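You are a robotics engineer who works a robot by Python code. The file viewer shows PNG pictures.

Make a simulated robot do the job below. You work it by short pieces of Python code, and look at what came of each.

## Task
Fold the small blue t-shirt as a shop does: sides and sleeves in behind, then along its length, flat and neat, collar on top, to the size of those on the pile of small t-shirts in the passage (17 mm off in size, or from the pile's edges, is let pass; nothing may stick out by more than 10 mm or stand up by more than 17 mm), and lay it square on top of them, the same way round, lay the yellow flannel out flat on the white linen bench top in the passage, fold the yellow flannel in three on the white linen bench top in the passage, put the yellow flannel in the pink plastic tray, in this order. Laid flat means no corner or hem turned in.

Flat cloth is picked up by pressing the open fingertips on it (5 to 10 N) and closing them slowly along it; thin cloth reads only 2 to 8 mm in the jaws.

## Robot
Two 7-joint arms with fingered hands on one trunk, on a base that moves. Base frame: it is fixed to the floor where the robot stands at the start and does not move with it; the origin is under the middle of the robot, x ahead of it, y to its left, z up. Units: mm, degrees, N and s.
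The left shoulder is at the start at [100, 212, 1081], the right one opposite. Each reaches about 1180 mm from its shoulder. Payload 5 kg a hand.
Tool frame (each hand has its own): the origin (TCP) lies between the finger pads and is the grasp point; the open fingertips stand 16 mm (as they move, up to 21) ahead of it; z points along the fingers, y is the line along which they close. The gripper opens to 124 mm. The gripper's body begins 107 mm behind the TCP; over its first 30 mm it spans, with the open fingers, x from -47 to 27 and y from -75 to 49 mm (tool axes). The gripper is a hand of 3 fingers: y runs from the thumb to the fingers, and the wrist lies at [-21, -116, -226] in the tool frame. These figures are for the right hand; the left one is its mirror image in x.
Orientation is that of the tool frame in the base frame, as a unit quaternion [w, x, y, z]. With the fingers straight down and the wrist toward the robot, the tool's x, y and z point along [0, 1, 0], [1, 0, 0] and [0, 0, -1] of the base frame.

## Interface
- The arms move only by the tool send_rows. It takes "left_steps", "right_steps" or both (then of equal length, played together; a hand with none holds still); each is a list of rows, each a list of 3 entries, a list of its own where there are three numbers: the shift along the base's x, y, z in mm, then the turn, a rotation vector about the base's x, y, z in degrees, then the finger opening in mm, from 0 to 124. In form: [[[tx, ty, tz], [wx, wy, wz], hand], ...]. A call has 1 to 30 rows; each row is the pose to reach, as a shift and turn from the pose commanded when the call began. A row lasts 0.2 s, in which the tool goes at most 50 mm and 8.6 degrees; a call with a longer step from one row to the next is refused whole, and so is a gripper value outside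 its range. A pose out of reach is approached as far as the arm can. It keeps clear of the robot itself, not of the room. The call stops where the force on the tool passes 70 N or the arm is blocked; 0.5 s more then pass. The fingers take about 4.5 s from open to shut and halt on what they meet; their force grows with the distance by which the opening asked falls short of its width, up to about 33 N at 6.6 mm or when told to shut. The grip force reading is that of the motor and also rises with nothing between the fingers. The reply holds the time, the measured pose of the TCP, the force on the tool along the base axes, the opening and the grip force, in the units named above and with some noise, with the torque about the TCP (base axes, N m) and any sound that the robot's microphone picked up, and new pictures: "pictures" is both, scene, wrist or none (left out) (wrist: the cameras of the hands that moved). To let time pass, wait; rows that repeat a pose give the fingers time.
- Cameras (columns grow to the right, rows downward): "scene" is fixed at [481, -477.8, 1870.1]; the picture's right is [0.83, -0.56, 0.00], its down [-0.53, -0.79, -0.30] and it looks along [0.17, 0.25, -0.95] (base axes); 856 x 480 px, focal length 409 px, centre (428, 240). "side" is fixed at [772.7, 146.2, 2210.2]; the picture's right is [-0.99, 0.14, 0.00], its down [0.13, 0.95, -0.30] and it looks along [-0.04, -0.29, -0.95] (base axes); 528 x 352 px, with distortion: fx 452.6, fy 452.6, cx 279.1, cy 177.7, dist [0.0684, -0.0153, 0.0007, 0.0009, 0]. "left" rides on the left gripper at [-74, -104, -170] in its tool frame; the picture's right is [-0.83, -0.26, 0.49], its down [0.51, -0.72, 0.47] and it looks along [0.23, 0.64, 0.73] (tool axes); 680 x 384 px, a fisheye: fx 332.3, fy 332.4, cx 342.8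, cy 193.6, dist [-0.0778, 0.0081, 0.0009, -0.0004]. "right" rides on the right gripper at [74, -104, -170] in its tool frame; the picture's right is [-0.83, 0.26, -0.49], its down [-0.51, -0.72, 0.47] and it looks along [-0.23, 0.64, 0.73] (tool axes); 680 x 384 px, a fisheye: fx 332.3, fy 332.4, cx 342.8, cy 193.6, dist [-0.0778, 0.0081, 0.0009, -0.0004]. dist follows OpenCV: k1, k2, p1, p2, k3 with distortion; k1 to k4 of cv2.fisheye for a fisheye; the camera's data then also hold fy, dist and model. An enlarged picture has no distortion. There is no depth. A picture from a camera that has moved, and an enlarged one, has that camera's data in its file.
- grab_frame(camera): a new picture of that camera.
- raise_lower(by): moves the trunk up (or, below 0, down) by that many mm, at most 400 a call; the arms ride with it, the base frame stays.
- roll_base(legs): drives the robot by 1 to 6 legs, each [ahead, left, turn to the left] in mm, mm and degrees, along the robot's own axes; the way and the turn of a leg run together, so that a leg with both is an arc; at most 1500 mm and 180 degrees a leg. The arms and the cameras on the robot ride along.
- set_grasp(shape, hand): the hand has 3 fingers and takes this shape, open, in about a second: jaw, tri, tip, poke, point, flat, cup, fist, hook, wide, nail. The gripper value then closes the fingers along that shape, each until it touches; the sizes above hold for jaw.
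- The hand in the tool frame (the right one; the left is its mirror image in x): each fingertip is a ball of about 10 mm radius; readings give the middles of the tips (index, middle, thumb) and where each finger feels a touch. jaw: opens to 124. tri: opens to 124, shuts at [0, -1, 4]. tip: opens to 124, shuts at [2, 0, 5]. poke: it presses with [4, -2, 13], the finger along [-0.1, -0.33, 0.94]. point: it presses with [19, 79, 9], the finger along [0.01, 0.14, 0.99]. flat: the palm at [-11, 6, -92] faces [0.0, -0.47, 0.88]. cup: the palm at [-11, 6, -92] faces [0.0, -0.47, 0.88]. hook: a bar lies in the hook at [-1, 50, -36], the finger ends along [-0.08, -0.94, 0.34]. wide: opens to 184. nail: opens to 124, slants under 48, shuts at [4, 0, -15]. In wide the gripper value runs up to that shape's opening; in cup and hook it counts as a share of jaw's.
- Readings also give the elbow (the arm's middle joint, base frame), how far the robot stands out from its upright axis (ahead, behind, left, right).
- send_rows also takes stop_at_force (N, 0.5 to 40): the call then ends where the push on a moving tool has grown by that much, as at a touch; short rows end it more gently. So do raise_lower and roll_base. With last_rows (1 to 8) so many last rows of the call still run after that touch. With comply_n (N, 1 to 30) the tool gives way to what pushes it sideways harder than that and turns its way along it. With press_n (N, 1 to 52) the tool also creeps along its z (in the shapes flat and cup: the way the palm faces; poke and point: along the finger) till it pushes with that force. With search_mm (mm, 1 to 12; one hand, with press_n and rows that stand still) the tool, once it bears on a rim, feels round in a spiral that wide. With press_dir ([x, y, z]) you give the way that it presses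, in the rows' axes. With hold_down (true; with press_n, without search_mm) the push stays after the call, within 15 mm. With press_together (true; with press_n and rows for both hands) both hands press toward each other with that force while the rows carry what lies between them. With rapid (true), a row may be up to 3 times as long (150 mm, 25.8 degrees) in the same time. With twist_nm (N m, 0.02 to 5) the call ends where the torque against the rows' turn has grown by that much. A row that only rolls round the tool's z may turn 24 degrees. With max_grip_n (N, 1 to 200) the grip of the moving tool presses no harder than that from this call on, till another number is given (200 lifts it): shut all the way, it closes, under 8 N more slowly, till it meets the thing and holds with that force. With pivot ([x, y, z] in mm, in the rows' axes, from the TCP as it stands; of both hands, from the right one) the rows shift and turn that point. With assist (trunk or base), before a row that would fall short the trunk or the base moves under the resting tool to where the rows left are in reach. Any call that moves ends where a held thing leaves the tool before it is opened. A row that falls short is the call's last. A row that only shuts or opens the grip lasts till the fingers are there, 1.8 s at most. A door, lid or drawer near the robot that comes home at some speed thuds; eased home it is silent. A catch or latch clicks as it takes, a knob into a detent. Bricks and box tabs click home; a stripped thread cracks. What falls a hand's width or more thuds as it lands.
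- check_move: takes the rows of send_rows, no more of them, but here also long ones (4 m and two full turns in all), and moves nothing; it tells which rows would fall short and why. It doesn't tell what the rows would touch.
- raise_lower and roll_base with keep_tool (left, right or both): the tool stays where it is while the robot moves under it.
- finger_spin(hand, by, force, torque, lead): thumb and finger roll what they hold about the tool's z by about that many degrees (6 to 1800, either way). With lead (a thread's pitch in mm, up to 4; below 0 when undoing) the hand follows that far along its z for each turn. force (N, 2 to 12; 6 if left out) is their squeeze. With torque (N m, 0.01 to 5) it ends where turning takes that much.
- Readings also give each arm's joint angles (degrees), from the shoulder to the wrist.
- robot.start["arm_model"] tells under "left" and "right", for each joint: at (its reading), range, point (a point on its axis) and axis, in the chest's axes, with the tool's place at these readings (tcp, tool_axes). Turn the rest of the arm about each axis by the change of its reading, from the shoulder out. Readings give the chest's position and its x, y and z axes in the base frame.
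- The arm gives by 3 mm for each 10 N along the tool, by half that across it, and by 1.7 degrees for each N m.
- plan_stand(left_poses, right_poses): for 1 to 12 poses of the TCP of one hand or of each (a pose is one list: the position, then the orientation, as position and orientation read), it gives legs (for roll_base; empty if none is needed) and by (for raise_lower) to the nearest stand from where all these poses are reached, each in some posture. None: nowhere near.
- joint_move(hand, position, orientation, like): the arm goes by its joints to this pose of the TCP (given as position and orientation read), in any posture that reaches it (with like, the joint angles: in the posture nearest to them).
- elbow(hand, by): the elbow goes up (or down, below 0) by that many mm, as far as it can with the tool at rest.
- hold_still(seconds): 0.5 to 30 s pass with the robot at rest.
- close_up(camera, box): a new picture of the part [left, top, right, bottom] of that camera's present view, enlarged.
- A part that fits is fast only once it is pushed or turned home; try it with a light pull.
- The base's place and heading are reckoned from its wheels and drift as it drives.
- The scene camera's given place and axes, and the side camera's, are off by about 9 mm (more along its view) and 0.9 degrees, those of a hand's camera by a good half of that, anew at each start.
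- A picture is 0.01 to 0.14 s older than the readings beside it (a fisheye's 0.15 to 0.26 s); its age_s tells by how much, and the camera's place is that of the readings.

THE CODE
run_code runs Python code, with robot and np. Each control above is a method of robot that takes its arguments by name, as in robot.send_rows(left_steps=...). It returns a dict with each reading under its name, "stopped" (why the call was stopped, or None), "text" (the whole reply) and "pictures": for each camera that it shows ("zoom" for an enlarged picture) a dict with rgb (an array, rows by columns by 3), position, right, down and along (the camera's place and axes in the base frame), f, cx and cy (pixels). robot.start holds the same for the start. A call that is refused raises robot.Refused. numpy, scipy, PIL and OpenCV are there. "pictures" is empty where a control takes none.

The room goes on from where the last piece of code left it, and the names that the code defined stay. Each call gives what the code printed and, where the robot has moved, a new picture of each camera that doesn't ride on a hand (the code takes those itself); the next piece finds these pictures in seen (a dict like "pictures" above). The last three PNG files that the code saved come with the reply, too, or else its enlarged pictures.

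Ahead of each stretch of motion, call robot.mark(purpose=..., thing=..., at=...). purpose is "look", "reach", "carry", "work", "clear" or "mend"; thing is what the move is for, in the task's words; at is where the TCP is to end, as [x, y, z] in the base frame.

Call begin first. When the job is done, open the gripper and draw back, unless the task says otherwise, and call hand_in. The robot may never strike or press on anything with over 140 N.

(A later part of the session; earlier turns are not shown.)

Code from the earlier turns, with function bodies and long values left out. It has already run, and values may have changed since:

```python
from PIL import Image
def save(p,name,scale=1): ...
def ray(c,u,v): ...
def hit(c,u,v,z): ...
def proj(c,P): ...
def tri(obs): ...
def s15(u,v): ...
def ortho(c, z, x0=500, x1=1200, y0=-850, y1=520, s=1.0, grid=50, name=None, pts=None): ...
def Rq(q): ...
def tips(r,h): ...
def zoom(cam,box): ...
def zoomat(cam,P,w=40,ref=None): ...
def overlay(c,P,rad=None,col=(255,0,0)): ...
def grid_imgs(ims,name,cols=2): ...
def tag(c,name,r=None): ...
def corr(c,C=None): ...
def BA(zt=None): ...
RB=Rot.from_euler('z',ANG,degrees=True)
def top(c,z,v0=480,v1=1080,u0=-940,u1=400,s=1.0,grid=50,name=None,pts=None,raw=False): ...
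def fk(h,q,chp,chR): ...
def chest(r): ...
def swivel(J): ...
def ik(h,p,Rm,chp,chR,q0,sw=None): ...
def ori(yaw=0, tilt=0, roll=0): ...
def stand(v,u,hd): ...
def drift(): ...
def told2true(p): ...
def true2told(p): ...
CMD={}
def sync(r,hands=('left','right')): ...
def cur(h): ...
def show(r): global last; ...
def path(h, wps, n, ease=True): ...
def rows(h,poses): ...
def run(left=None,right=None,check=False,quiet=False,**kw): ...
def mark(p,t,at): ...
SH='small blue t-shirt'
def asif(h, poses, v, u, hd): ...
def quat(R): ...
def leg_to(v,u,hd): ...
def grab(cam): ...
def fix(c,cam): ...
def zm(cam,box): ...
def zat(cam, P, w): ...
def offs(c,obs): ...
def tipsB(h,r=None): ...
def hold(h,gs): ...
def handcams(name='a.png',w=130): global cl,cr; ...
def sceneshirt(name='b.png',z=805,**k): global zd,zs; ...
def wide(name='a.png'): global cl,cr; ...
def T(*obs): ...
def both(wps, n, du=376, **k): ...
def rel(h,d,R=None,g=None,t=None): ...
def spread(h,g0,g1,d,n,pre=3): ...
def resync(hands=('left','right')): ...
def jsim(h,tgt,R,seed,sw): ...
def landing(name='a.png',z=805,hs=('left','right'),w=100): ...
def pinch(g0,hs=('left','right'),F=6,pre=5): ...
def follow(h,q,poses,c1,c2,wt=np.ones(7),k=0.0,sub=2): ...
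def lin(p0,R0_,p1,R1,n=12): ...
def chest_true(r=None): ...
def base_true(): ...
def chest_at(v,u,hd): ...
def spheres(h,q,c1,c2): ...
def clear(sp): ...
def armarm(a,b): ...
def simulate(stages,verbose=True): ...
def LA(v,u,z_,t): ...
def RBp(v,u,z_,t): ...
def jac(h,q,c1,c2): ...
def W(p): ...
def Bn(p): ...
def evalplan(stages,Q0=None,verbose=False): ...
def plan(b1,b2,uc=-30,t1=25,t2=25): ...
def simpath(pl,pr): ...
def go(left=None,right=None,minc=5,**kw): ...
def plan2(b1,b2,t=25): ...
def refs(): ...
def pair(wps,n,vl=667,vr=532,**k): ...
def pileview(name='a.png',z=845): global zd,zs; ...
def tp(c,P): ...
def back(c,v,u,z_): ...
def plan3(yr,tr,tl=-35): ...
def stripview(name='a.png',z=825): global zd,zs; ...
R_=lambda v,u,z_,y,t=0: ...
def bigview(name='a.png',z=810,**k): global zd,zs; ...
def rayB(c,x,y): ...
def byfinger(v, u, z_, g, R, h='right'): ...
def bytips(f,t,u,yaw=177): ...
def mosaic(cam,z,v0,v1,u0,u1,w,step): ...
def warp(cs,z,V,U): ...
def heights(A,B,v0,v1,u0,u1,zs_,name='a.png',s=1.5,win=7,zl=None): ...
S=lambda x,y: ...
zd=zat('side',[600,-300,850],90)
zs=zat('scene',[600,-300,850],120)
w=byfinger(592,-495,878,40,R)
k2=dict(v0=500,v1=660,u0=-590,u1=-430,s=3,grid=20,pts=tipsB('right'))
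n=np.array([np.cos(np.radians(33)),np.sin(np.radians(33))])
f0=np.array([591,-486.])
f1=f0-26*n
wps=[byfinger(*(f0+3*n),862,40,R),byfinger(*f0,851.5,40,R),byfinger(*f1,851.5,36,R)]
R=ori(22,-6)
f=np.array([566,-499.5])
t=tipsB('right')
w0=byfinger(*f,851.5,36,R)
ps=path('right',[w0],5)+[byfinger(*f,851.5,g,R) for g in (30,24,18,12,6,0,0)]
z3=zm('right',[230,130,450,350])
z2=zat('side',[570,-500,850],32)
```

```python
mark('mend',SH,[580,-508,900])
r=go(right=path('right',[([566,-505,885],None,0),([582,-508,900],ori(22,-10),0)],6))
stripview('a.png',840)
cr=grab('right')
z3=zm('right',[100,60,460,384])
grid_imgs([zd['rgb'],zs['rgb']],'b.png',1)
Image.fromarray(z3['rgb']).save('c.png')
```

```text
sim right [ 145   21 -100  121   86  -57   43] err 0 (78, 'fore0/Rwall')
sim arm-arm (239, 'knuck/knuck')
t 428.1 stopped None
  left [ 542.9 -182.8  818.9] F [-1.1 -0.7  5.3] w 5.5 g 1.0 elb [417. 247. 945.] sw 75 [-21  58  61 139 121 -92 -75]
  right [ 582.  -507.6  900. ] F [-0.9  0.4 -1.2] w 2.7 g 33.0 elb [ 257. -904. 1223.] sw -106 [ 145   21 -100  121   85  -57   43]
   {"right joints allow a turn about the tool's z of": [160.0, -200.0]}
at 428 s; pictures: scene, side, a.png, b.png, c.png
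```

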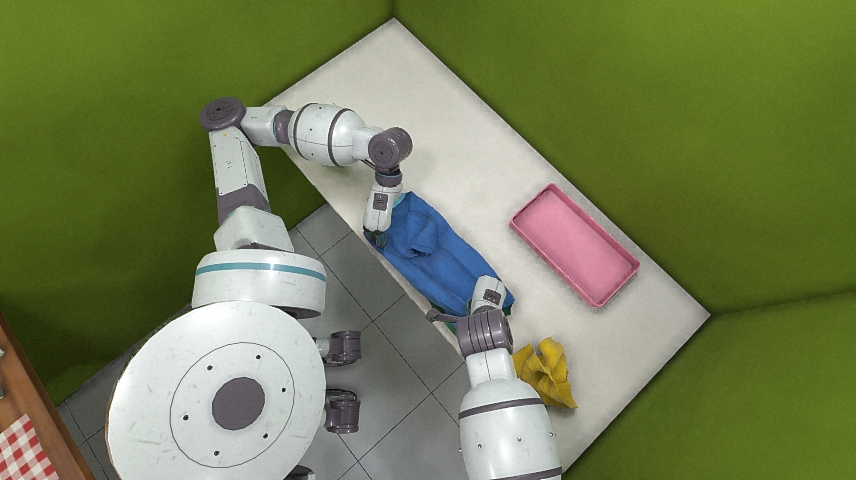

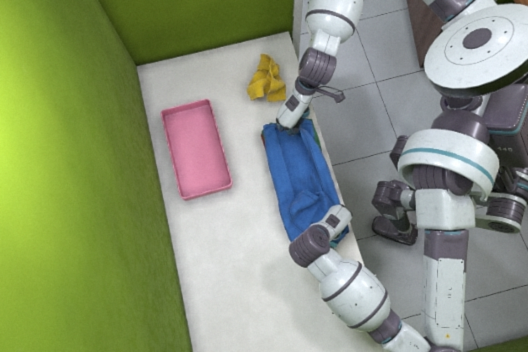

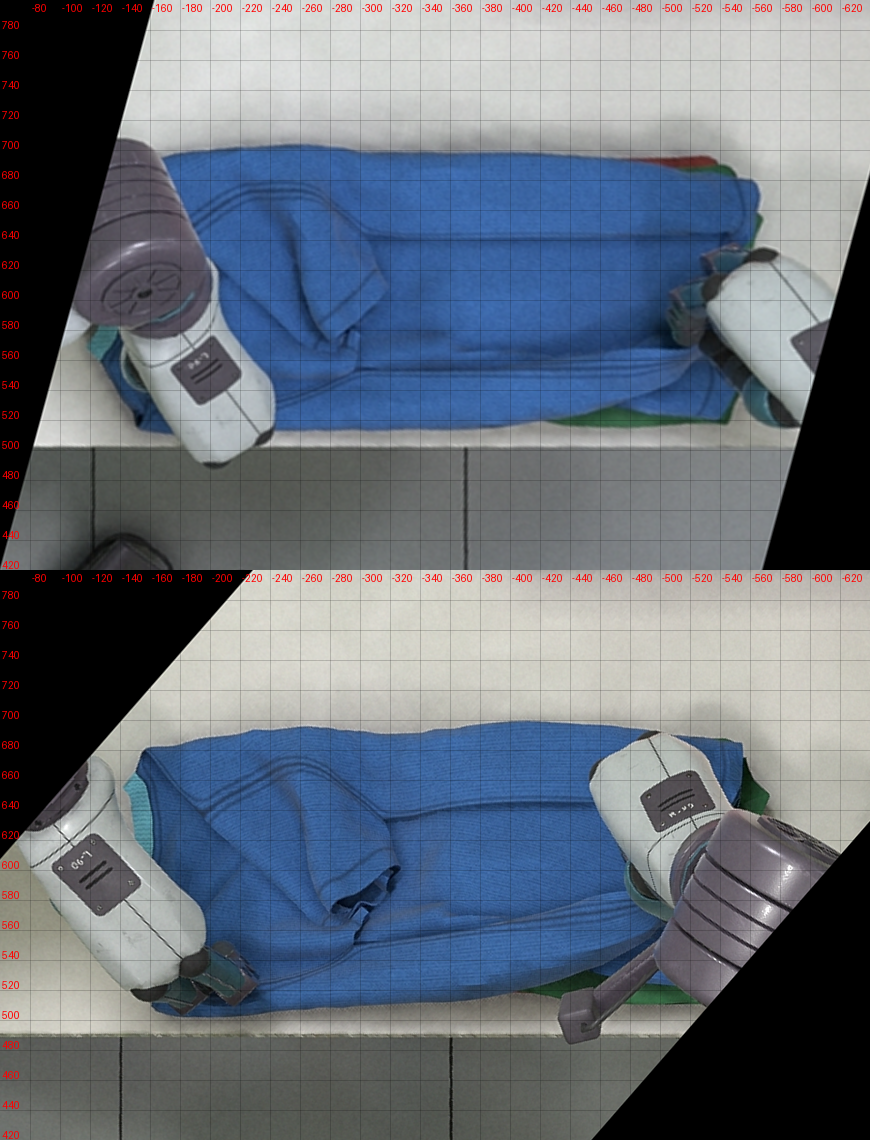

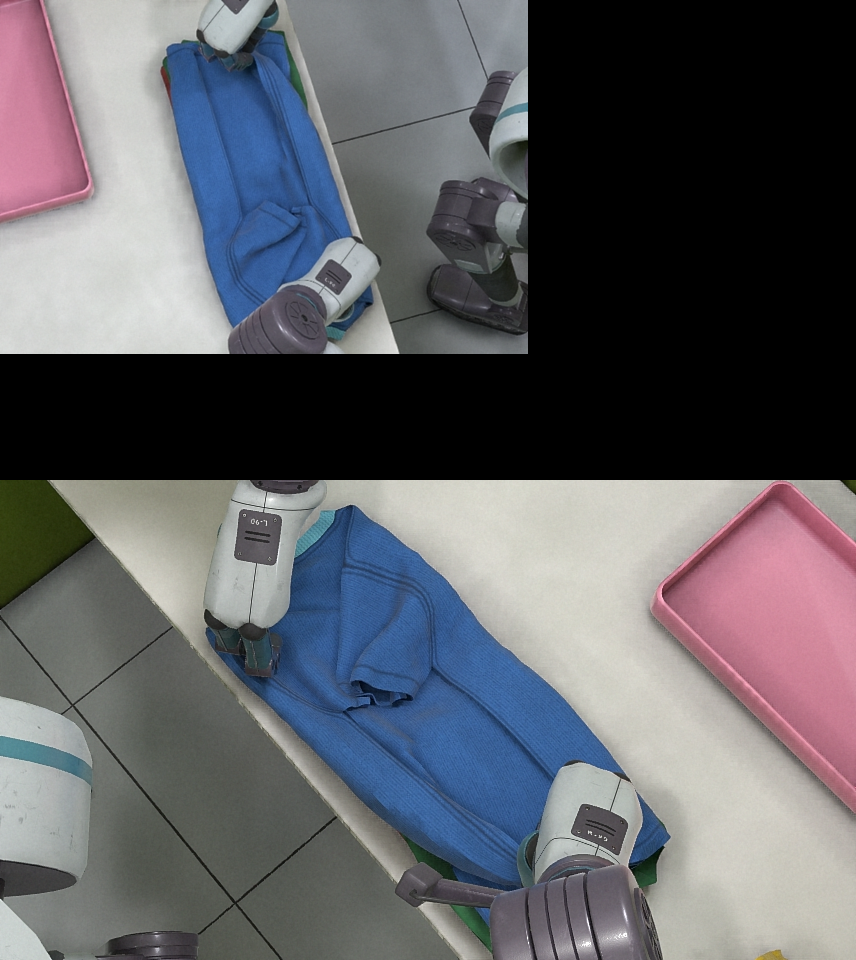

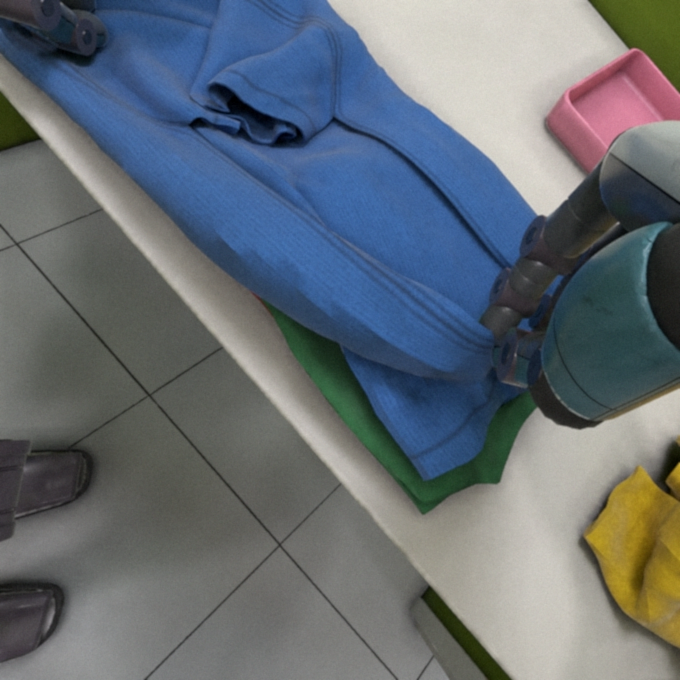

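```python
P0=robot.start['pictures']
grid_imgs([top(P0['scene'],805,u0=-360,u1=380,s=1.0),top(P0['side'],805,u0=-360,u1=380,s=1.0)],'a.png')
z3=zm('right',[230,190,400,360])
Image.fromarray(z3['rgb']).save('b.png')
z2=zat('side',[570,-500,850],32);Image.fromarray(z2['rgb']).resize((1056,708),Image.LANCZOS).save('c.png')
```

```text
at 428 s; pictures: a.png, b.png, c.png
```

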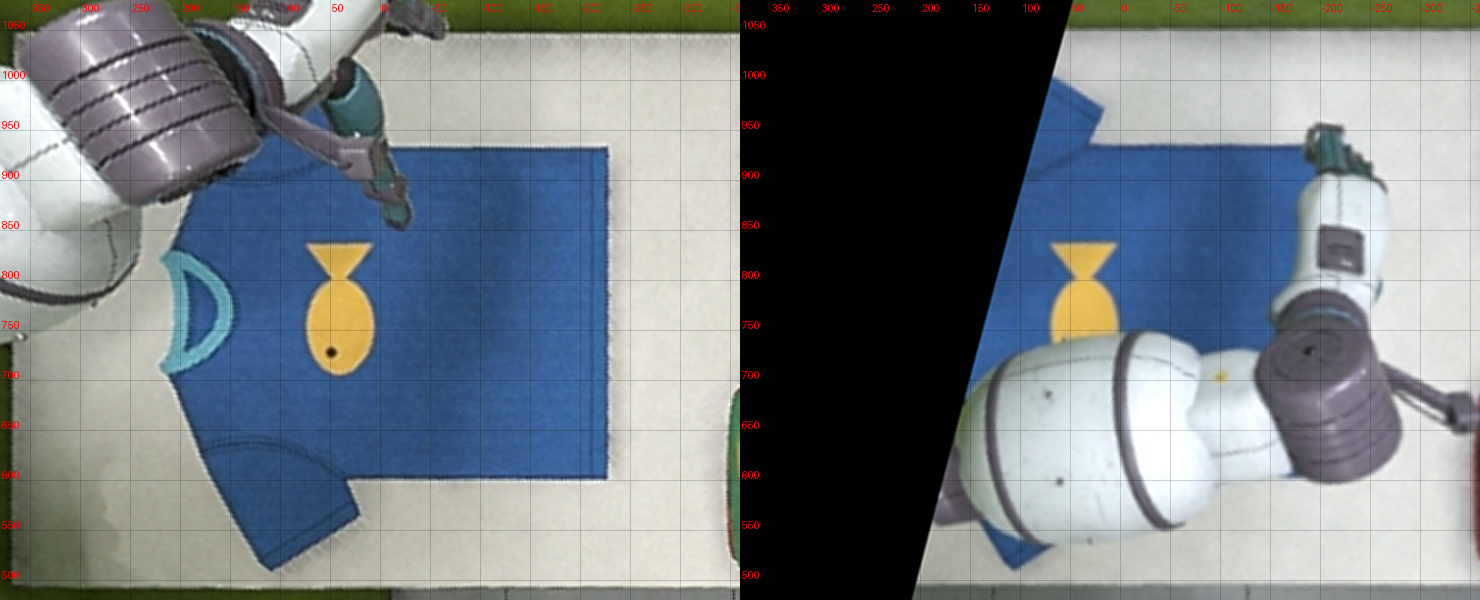

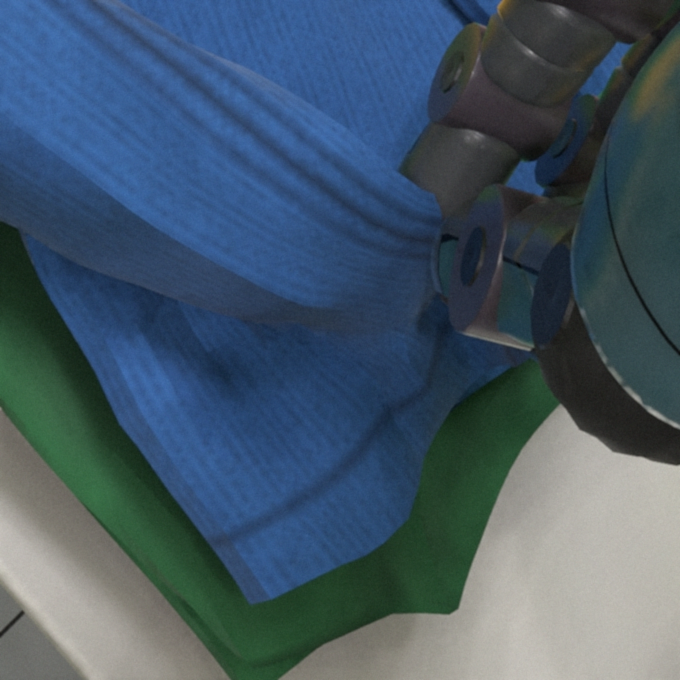

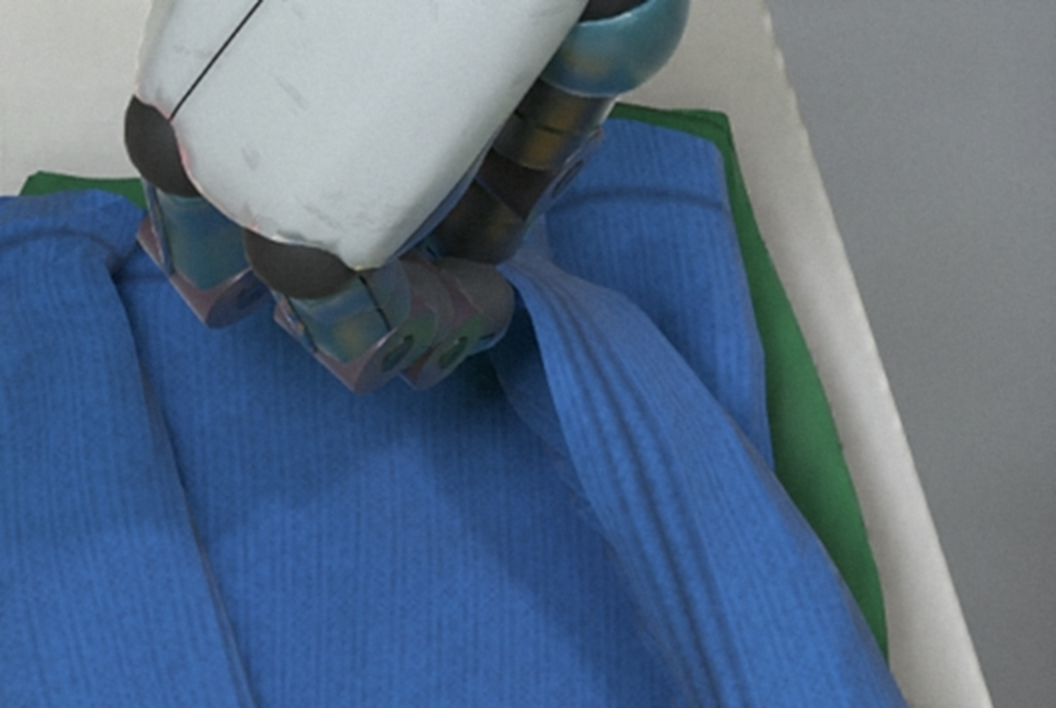

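```python
r=go(right=path('right',[([606,-506,893],ori(18,0),0),([622,-508,866],ori(15,10),0)],7))
stripview('a.png',840)
z3=zm('right',[100,60,460,384])
grid_imgs([zd['rgb'],zs['rgb']],'b.png',1)
Image.fromarray(z3['rgb']).save('c.png')
```

```text
sim right [ 137   25 -102  127   50  -51   66] err 0 (74, 'barrel/Rwall')
sim arm-arm (241, 'knuck/cam')
t 429.9 stopped None
  left [ 542.7 -183.   818.9] F [-0.6 -0.2  6. ] w 5.5 g 1.0 elb [416. 247. 942.] sw 75 [-20  58  60 138 121 -93 -74]
  right [ 621.6 -508.5  866. ] F [-0.8  0.5 -0.6] w 2.5 g 33.3 elb [ 240. -932. 1154.] sw -102 [ 137   25 -102  128   50  -51   67]
   {"right joints allow a turn about the tool's z of": [110.0, -30.0]}
at 430 s; pictures: scene, side, a.png, b.png, c.png
```

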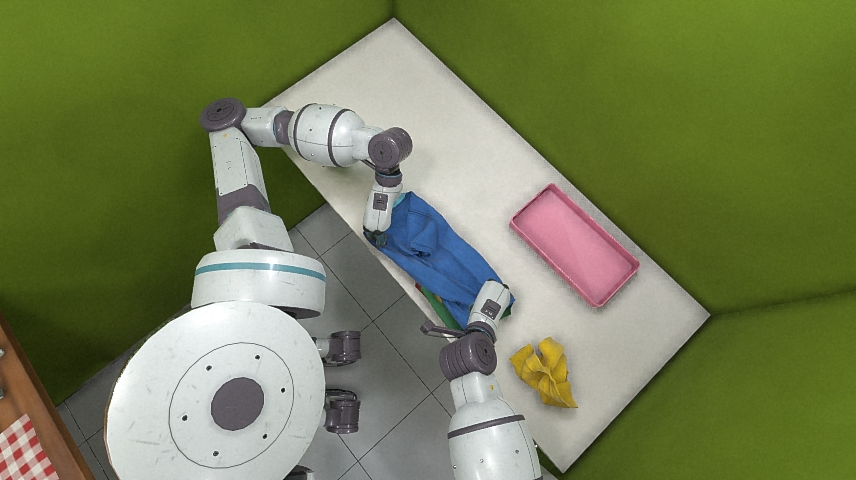

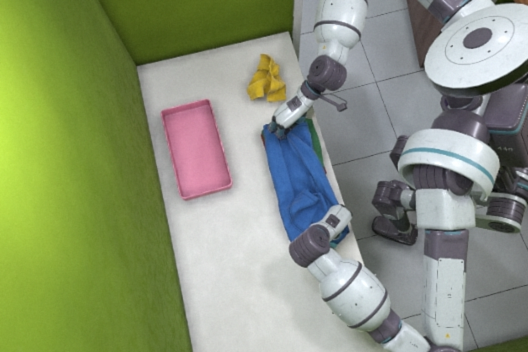

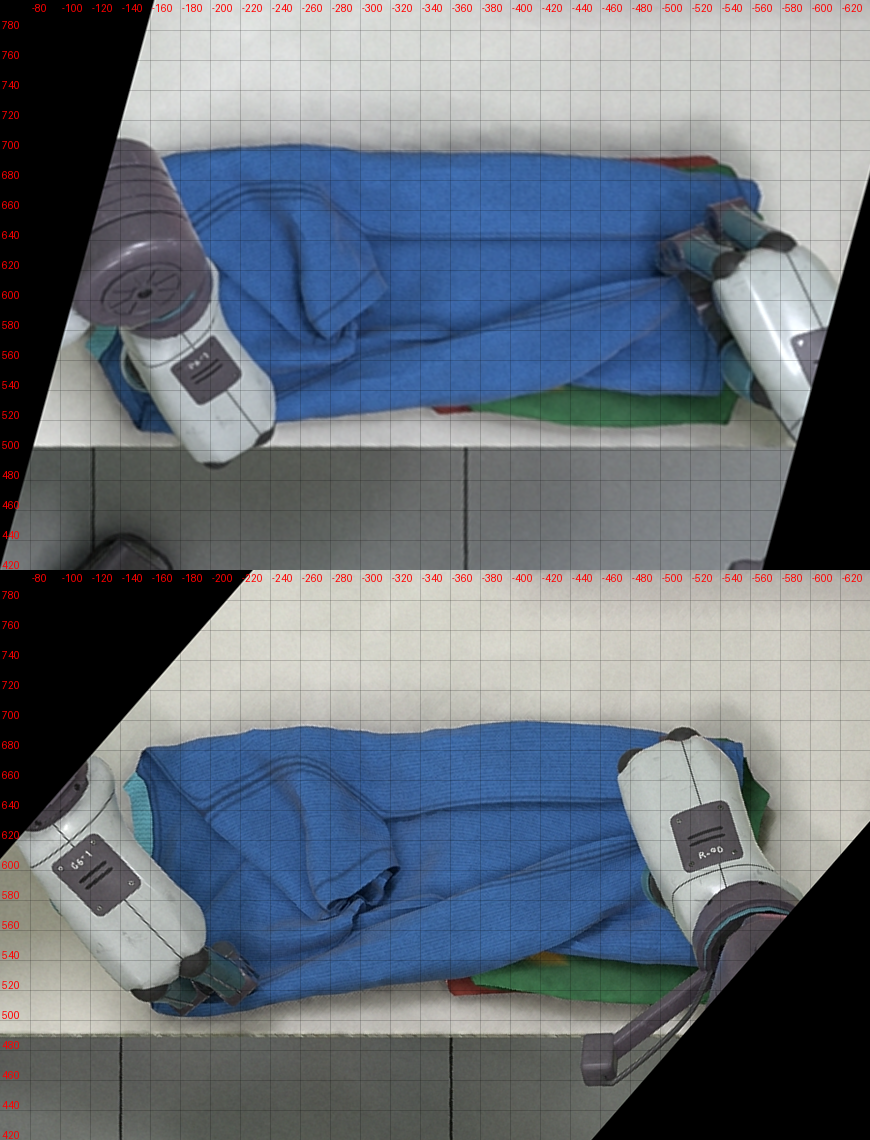

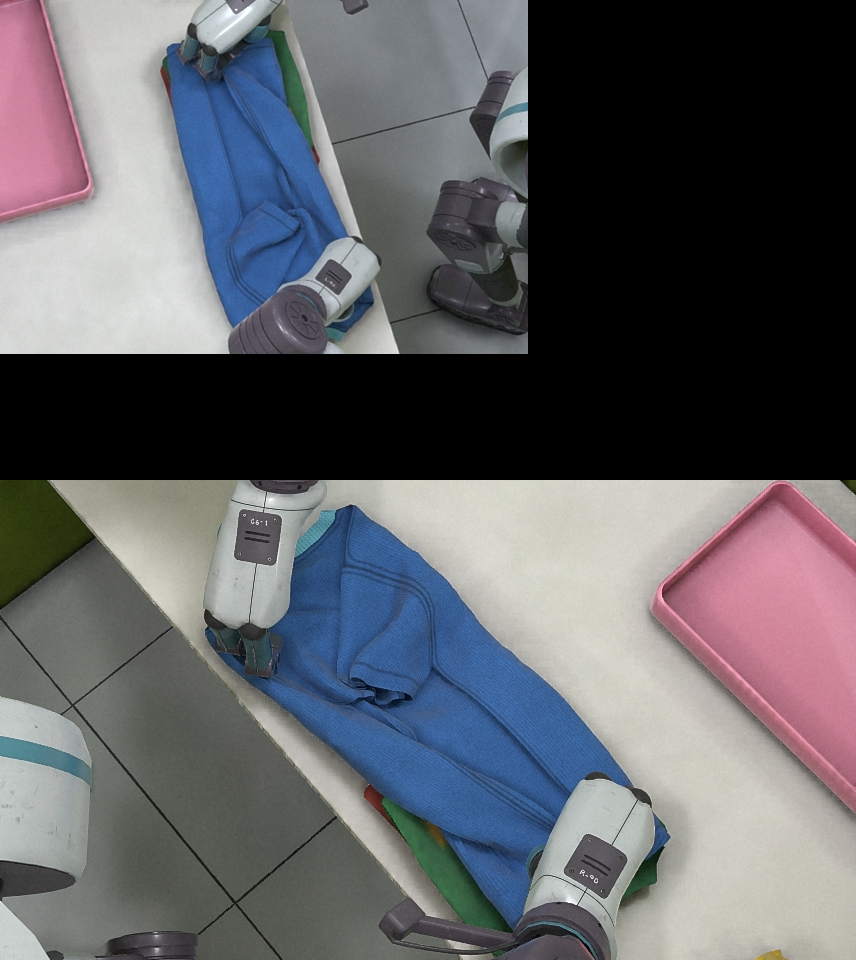

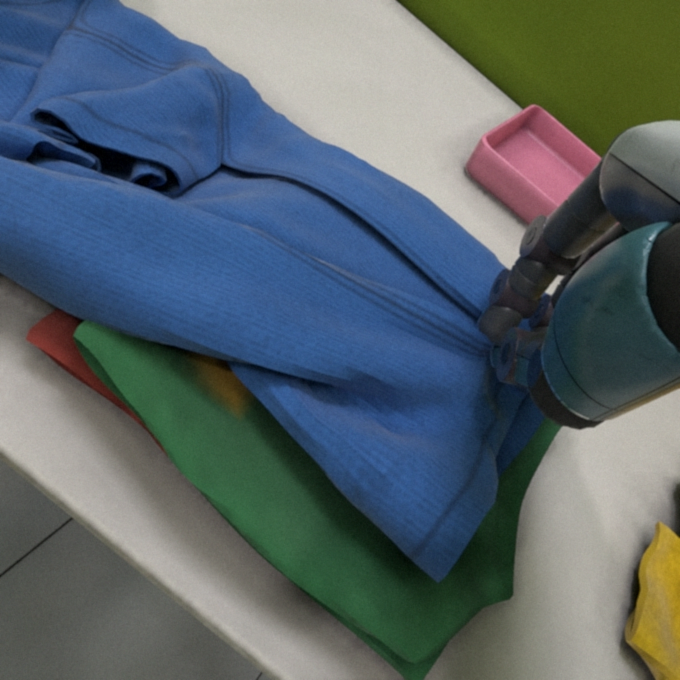

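```python
p,R,g=cur('right');y=R.apply([0,1,0]);y=RB.inv().apply(y)
ps=[(p+y*0.45*x+np.array([0,-0.08*x,0.05*x]),R,x) for x in (7,14,21,28,35,42,44)]
r=go(right=ps)
r=go(right=path('right',[([640,-515,905],None,44),([640,-470,945],ori(35,-12),44)],7))
stripview('a.png',840)
z3=zm('right',[60,60,460,384])
grid_imgs([zd['rgb'],zs['rgb']],'b.png',1)
Image.fromarray(z3['rgb']).save('c.png')
```

```text
sim right [ 137   23 -102  125   52  -50   65] err 0 (71, 'barrel/Rwall')
sim arm-arm (239, 'knuck/cam')
t 432.2 stopped None
  left [ 542.8 -182.9  818.9] F [-0.6 -0.6  5.7] w 5.5 g 0.5 elb [416. 247. 942.] sw 75 [-20  58  60 138 121 -93 -74]
  right [ 641.  -506.9  872.4] F [-0.5  0.3 -0.5] w 41.0 g 0.1 elb [ 251. -926. 1157.] sw -102 [ 137   24 -101  125   51  -50   65]
   {"right joints allow a turn about the tool's z of": [120.0, -30.0]}
sim right [149  12 -99 108 101 -56  21] err 0 (69, 'barrel/Rwall')
sim arm-arm (239, 'palm/knuck')
t 434.1 stopped None
  left [ 542.8 -182.6  818.9] F [-0.7 -0.7  5.1] w 5.3 g 0.5 elb [417. 248. 946.] sw 75 [-21  59  61 138 121 -92 -75]
  right [ 640.  -469.9  945. ] F [-0.3  0.9 -1.2] w 41.0 g 0.0 elb [ 308. -854. 1250.] sw -108 [148  12 -98 108 100 -57  22]
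   {"right joints allow a turn about the tool's z of": [140.0, -170.0]}
at 434 s; pictures: scene, side, a.png, b.png, c.png
```

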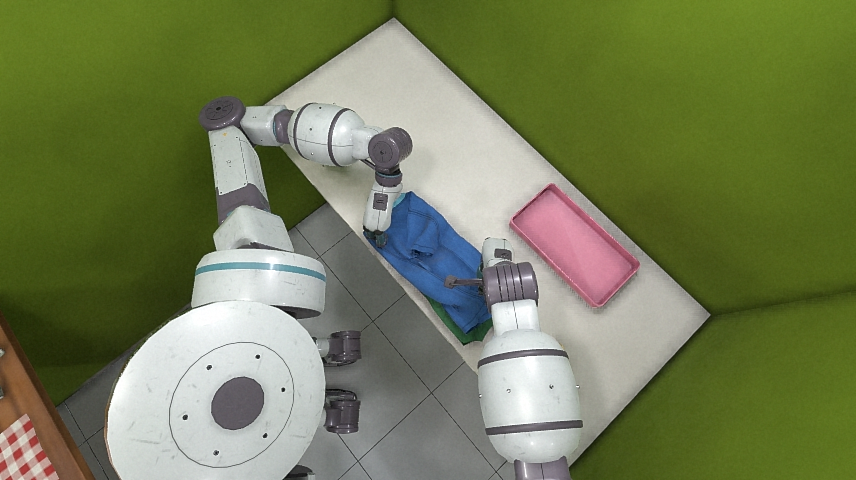

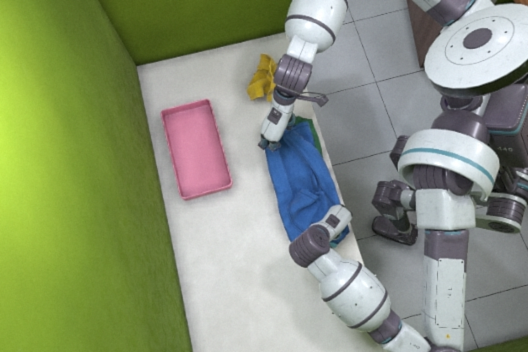

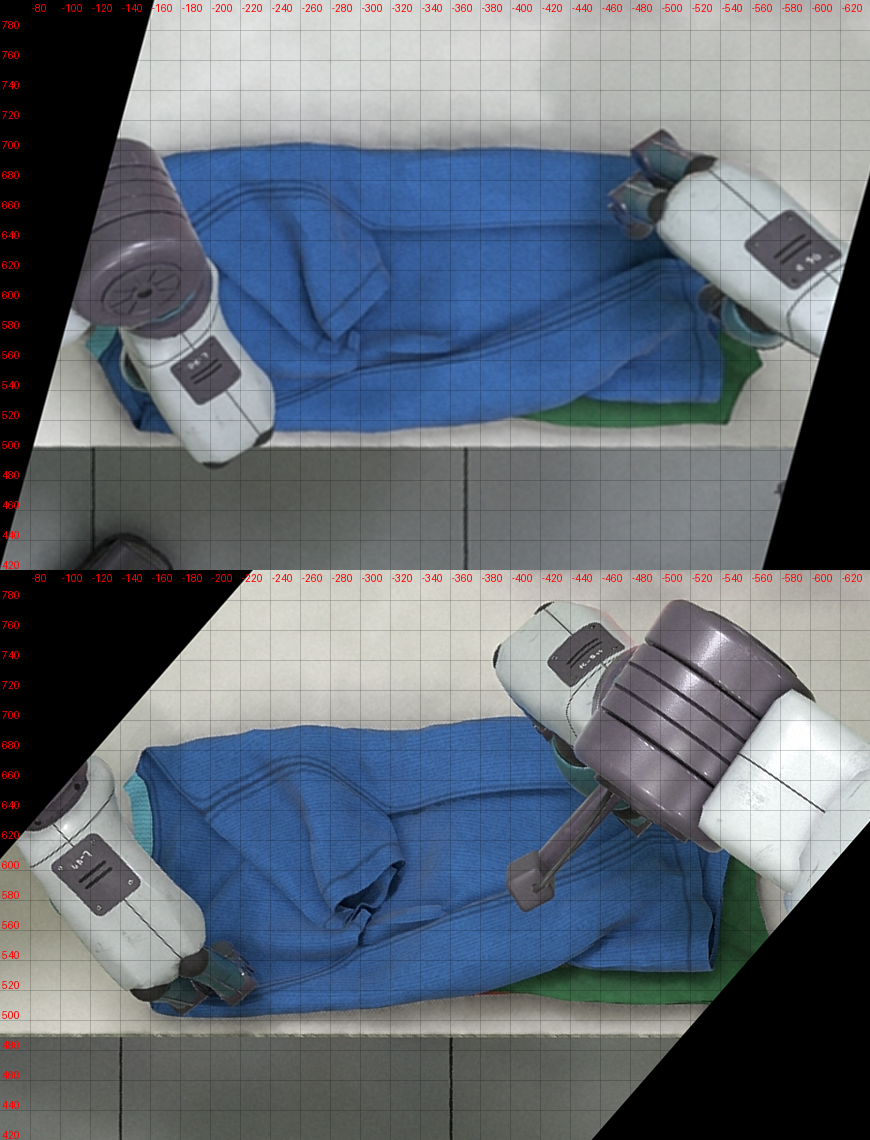

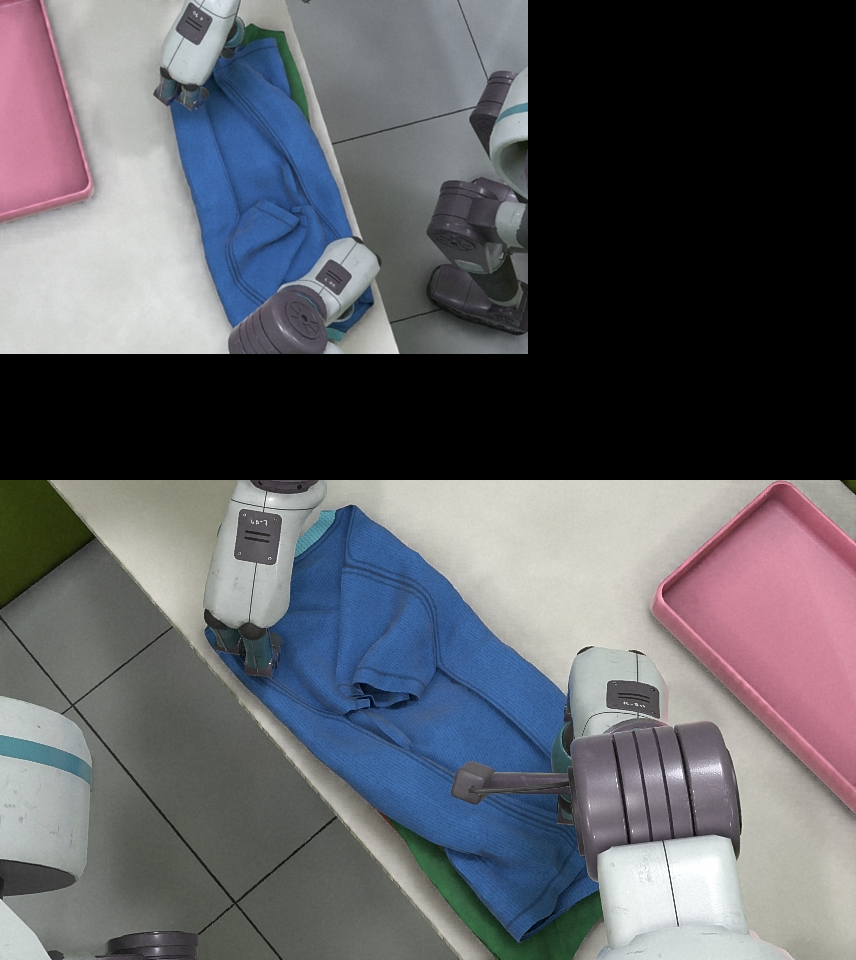

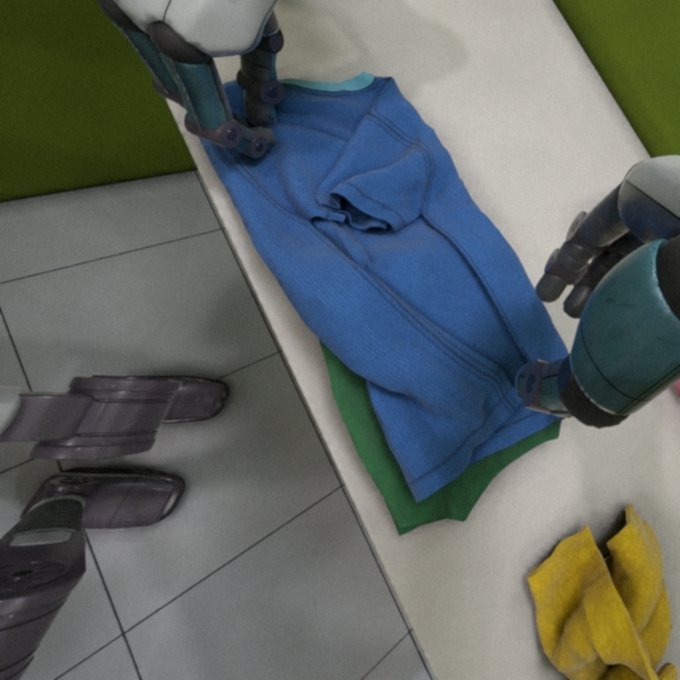

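```python
mark('mend',SH,[598,-292,868])
r=go(right=path('right',[([625,-380,930],ori(80,-10),44),([600,-292,872],ori(120,-4),44)],14))
print(tipsB('right'))
z3=zm('right',[200,110,480,384]);z2=zat('side',[600,-290,825],40)
k2=dict(v0=500,v1=720,u0=-400,u1=-180,s=2.4,grid=20,pts=tipsB('right'))
grid_imgs([top(z,zz,**k2) for zz in (818,835) for z in (z2,z3)],'a.png',2)
Image.fromarray(z3['rgb']).save('b.png')
```

```text
sim right [126  -8 -87  95 119 -75 -60] err 0 (51, 'elbow/Rwall')
sim arm-arm (28, 'palm/knuck')
t 437.3 stopped None
  left [ 542.8 -182.7  818.9] F [-1.1 -0.2  6. ] w 5.3 g 0.9 elb [417. 248. 946.] sw 75 [-21  59  61 139 121 -92 -75]
  right [ 599.6 -292.2  871.5] F [-0.3  0.4 -1.1] w 41.0 g 0.1 elb [ 434. -743. 1079.] sw -87 [126  -8 -87  95 118 -76 -60]
   {"right joints allow a turn about the tool's z of": [180.0, -70.0]}
[[ 575.13689613 -269.57193046  865.2505327 ]
 [ 596.49765486 -257.17694528  864.41248189]
 [ 616.20834107 -320.17931524  870.03477933]]
at 437 s; pictures: scene, side, a.png, b.png
```

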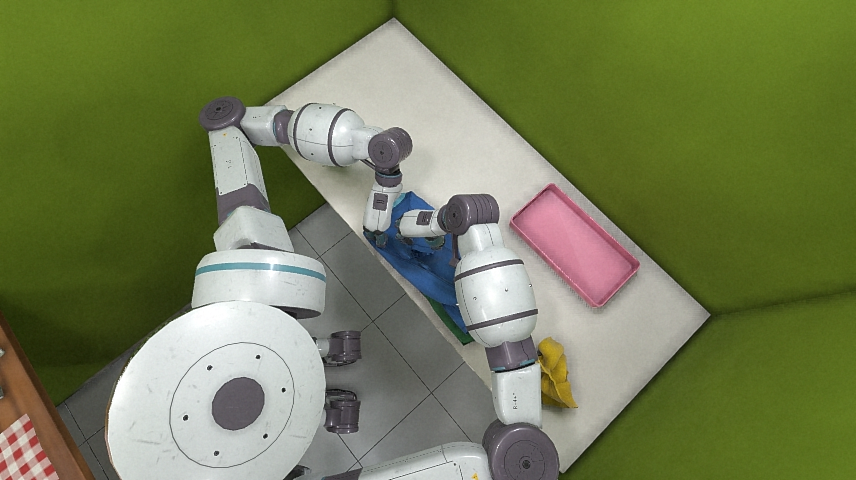

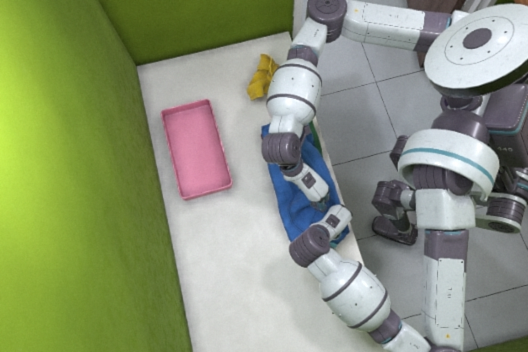

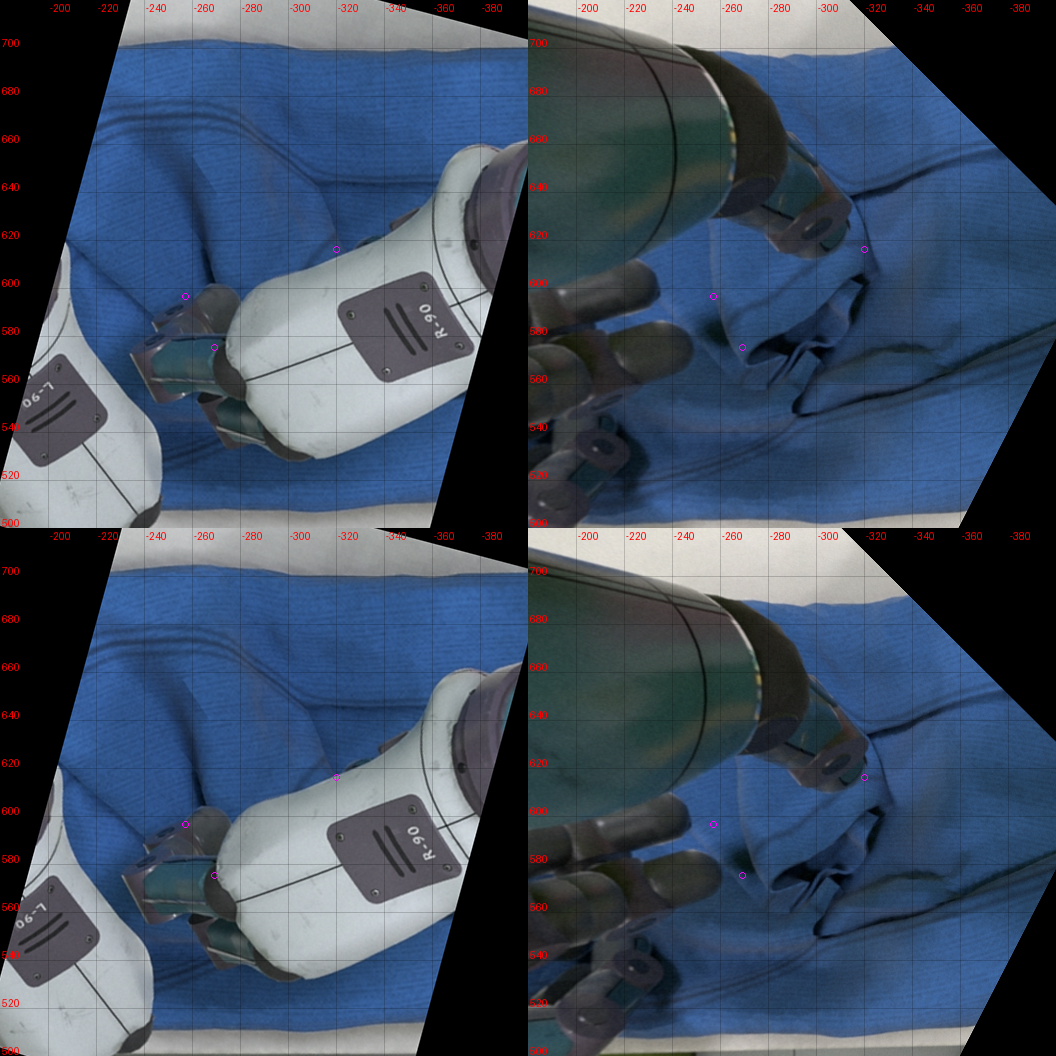

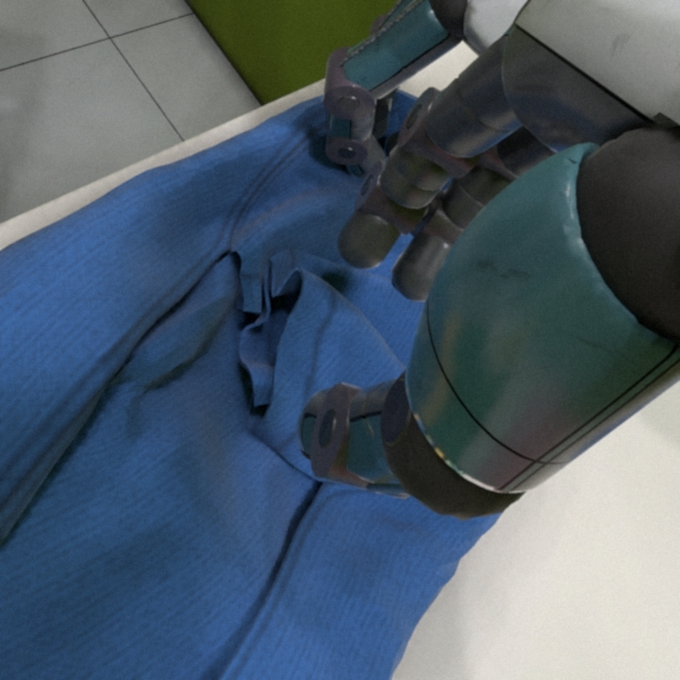

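```python
mark('reach',SH,[668,-150,836])
r=go(left=path('left',[([545,-178,858],ori(-138,6),14),([620,-140,872],ori(-118,5),40),([670,-150,836],ori(-105,5),46)],12))
print(tipsB('left'))
landing('a.png',812,hs=('left',),w=80)
zs=zat('scene',[620,-200,815],70)
z2=zat('side',[620,-200,815],60)
k2=dict(v0=490,v1=730,u0=-330,u1=-90,s=2.4,grid=20,pts=tipsB('left'))
grid_imgs([top(z,812,**k2) for z in (zs,z2)],'b.png',2)
```

```text
sim left [-20  56  68 127 115 -83 -57] err 0 (44, 'elbow/Lwall')
sim arm-arm (20, 'knuck/knuck')
t 440.3 stopped None
  left [ 671.5 -148.9  833.2] F [-0.4  0.3  0.2] w 46.0 g 0.1 elb [400. 249. 932.] sw 71 [-19  56  67 127 115 -84 -57]
  right [ 599.7 -292.1  871.7] F [-0.1  0.6 -1. ] w 41.0 g 0.0 elb [ 435. -743. 1079.] sw -88 [126  -8 -87  95 118 -76 -60]
   {"left joints allow a turn about the tool's z of": [120.0, -60.0]}
[[ 655.56119572 -178.83900871  830.71023748]
 [ 678.05485368 -186.06426104  830.60497362]
 [ 680.77884199 -116.94165017  828.26947486]]
at 440 s; pictures: scene, side, a.png, b.png
```

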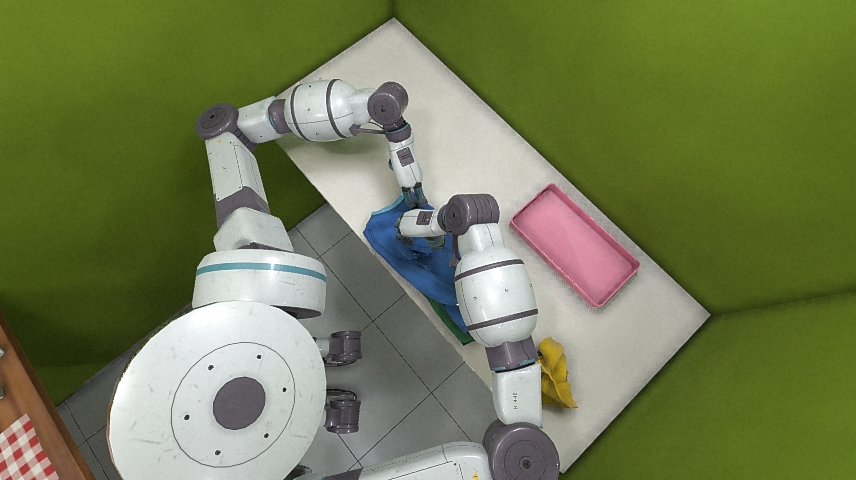

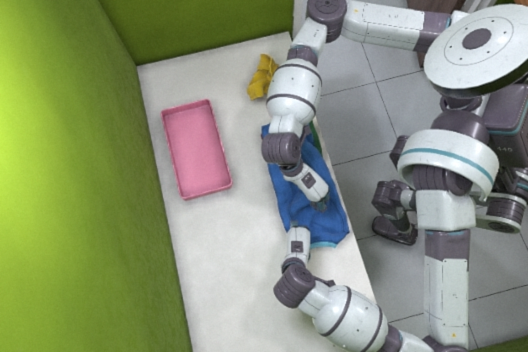

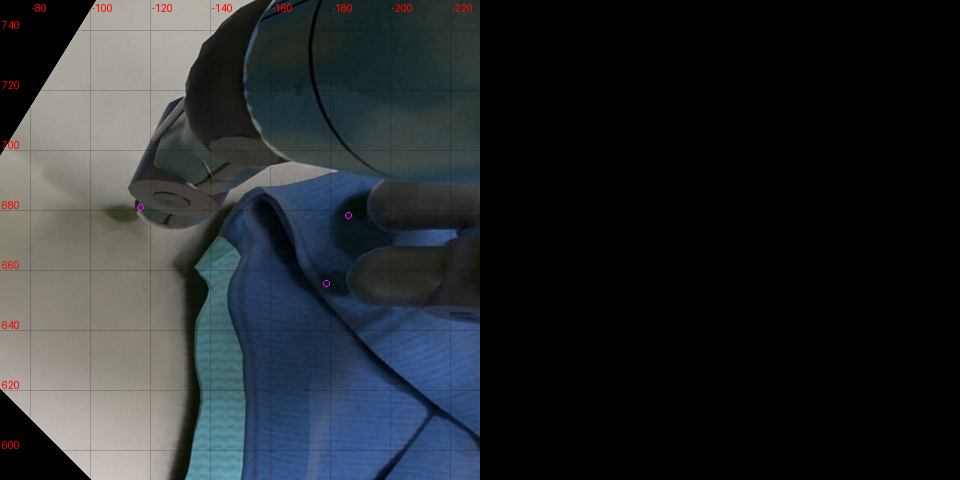

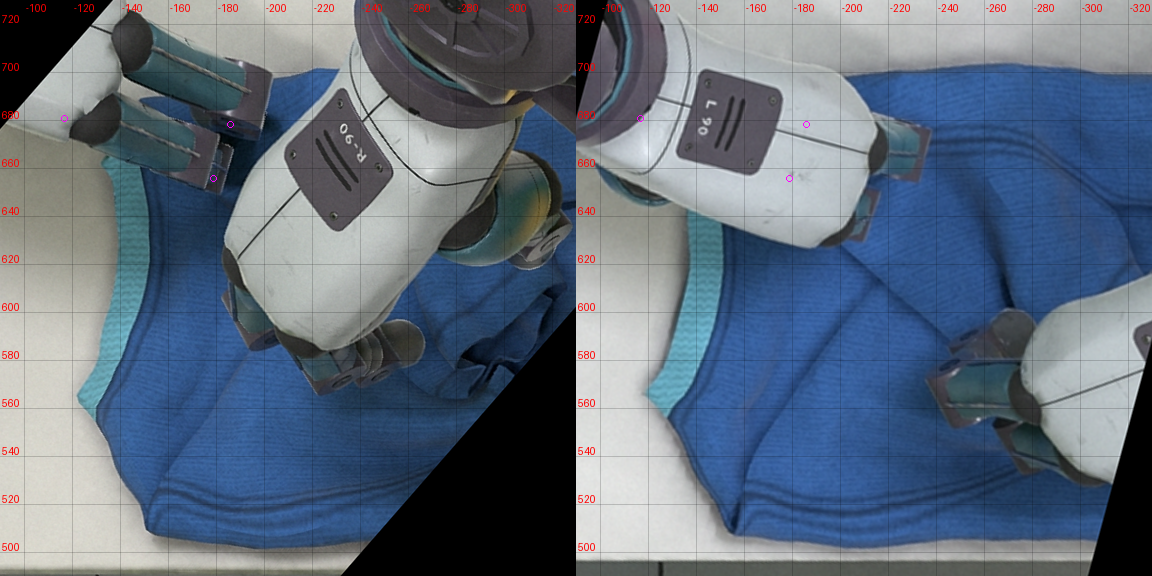

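```python
mark('reach',SH,[665,-170,818])
r=go(left=path('left',[([669,-157,822],ori(-105,4),46)],3))
p,R,g=cur('left')
d=np.array([np.cos(np.radians(-105)),np.sin(np.radians(-105)),0])
gs=[46]*4+list(np.arange(42,9,-4))+[5,0,0]
r=run(left=[(p+d*15*(46-x)/46,R,x) for x in gs],press_n=8); CMD['left'][2]=0.
mark('mend',SH,[603,-292,830])
R=ori(120,2)
r=go(right=path('right',[([603,-290,833],R,48)],5))
print(tipsB('right'))
z3=zm('right',[230,130,450,350])
grid_imgs([z3['rgb'],zm('left',[230,130,450,350])['rgb']],'b.png',2)
```

```text
sim left [-20  56  66 128 113 -82 -57] err 0 (46, 'elbow/Lwall')
sim arm-arm (62, 'knuck/knuck')
t 441.3 stopped None
  left [ 668.2 -156.9  821.7] F [-0.6  0.2  0.1] w 46.0 g 0.0 elb [401. 249. 937.] sw 72 [-20  56  66 128 113 -82 -57]
  right [ 599.6 -292.1  871.6] F [-0.3  0.5 -1. ] w 41.0 g 0.0 elb [ 434. -742. 1080.] sw -87 [126  -8 -87  95 118 -76 -60]
   {"left joints allow a turn about the tool's z of": [110.0, -60.0]}
t 445.0 stopped None
  left [ 664.5 -173.2  816.3] F [-0.1  1.   8. ] w 3.6 g 32.6 elb [408. 248. 938.] sw 73 [-20  57  64 129 112 -80 -56]
  right [ 599.4 -292.3  871.8] F [-0.3  0.4 -1.1] w 41.0 g 0.0 elb [ 434. -742. 1080.] sw -88 [126  -8 -87  95 118 -76 -60]
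   {"left joints allow a turn about the tool's z of": [120.0, -50.0]}
sim right [121  -7 -88  93 119 -74 -65] err 0 (56, 'thumb/pile')
sim arm-arm (39, 'knuck/knuck')
t 446.4 stopped None
  left [ 664.3 -173.1  817.4] F [0.4 0.1 9.9] w 0.4 g 32.7 elb [408. 248. 938.] sw 73 [-20  57  64 129 112 -80 -56]
  right [ 603.1 -290.1  833.2] F [-1.   0.3 -0.5] w 46.7 g 0.1 elb [ 429. -748. 1035.] sw -84 [121  -7 -88  93 119 -74 -64]
   {"right joints allow a turn about the tool's z of": [200.0, -80.0]}
[[ 578.37480351 -265.09349434  829.34939059]
 [ 600.10038272 -252.92968263  828.84849855]
 [ 620.74174754 -320.26691058  828.54552869]]
at 446 s; pictures: scene, side, b.png
```

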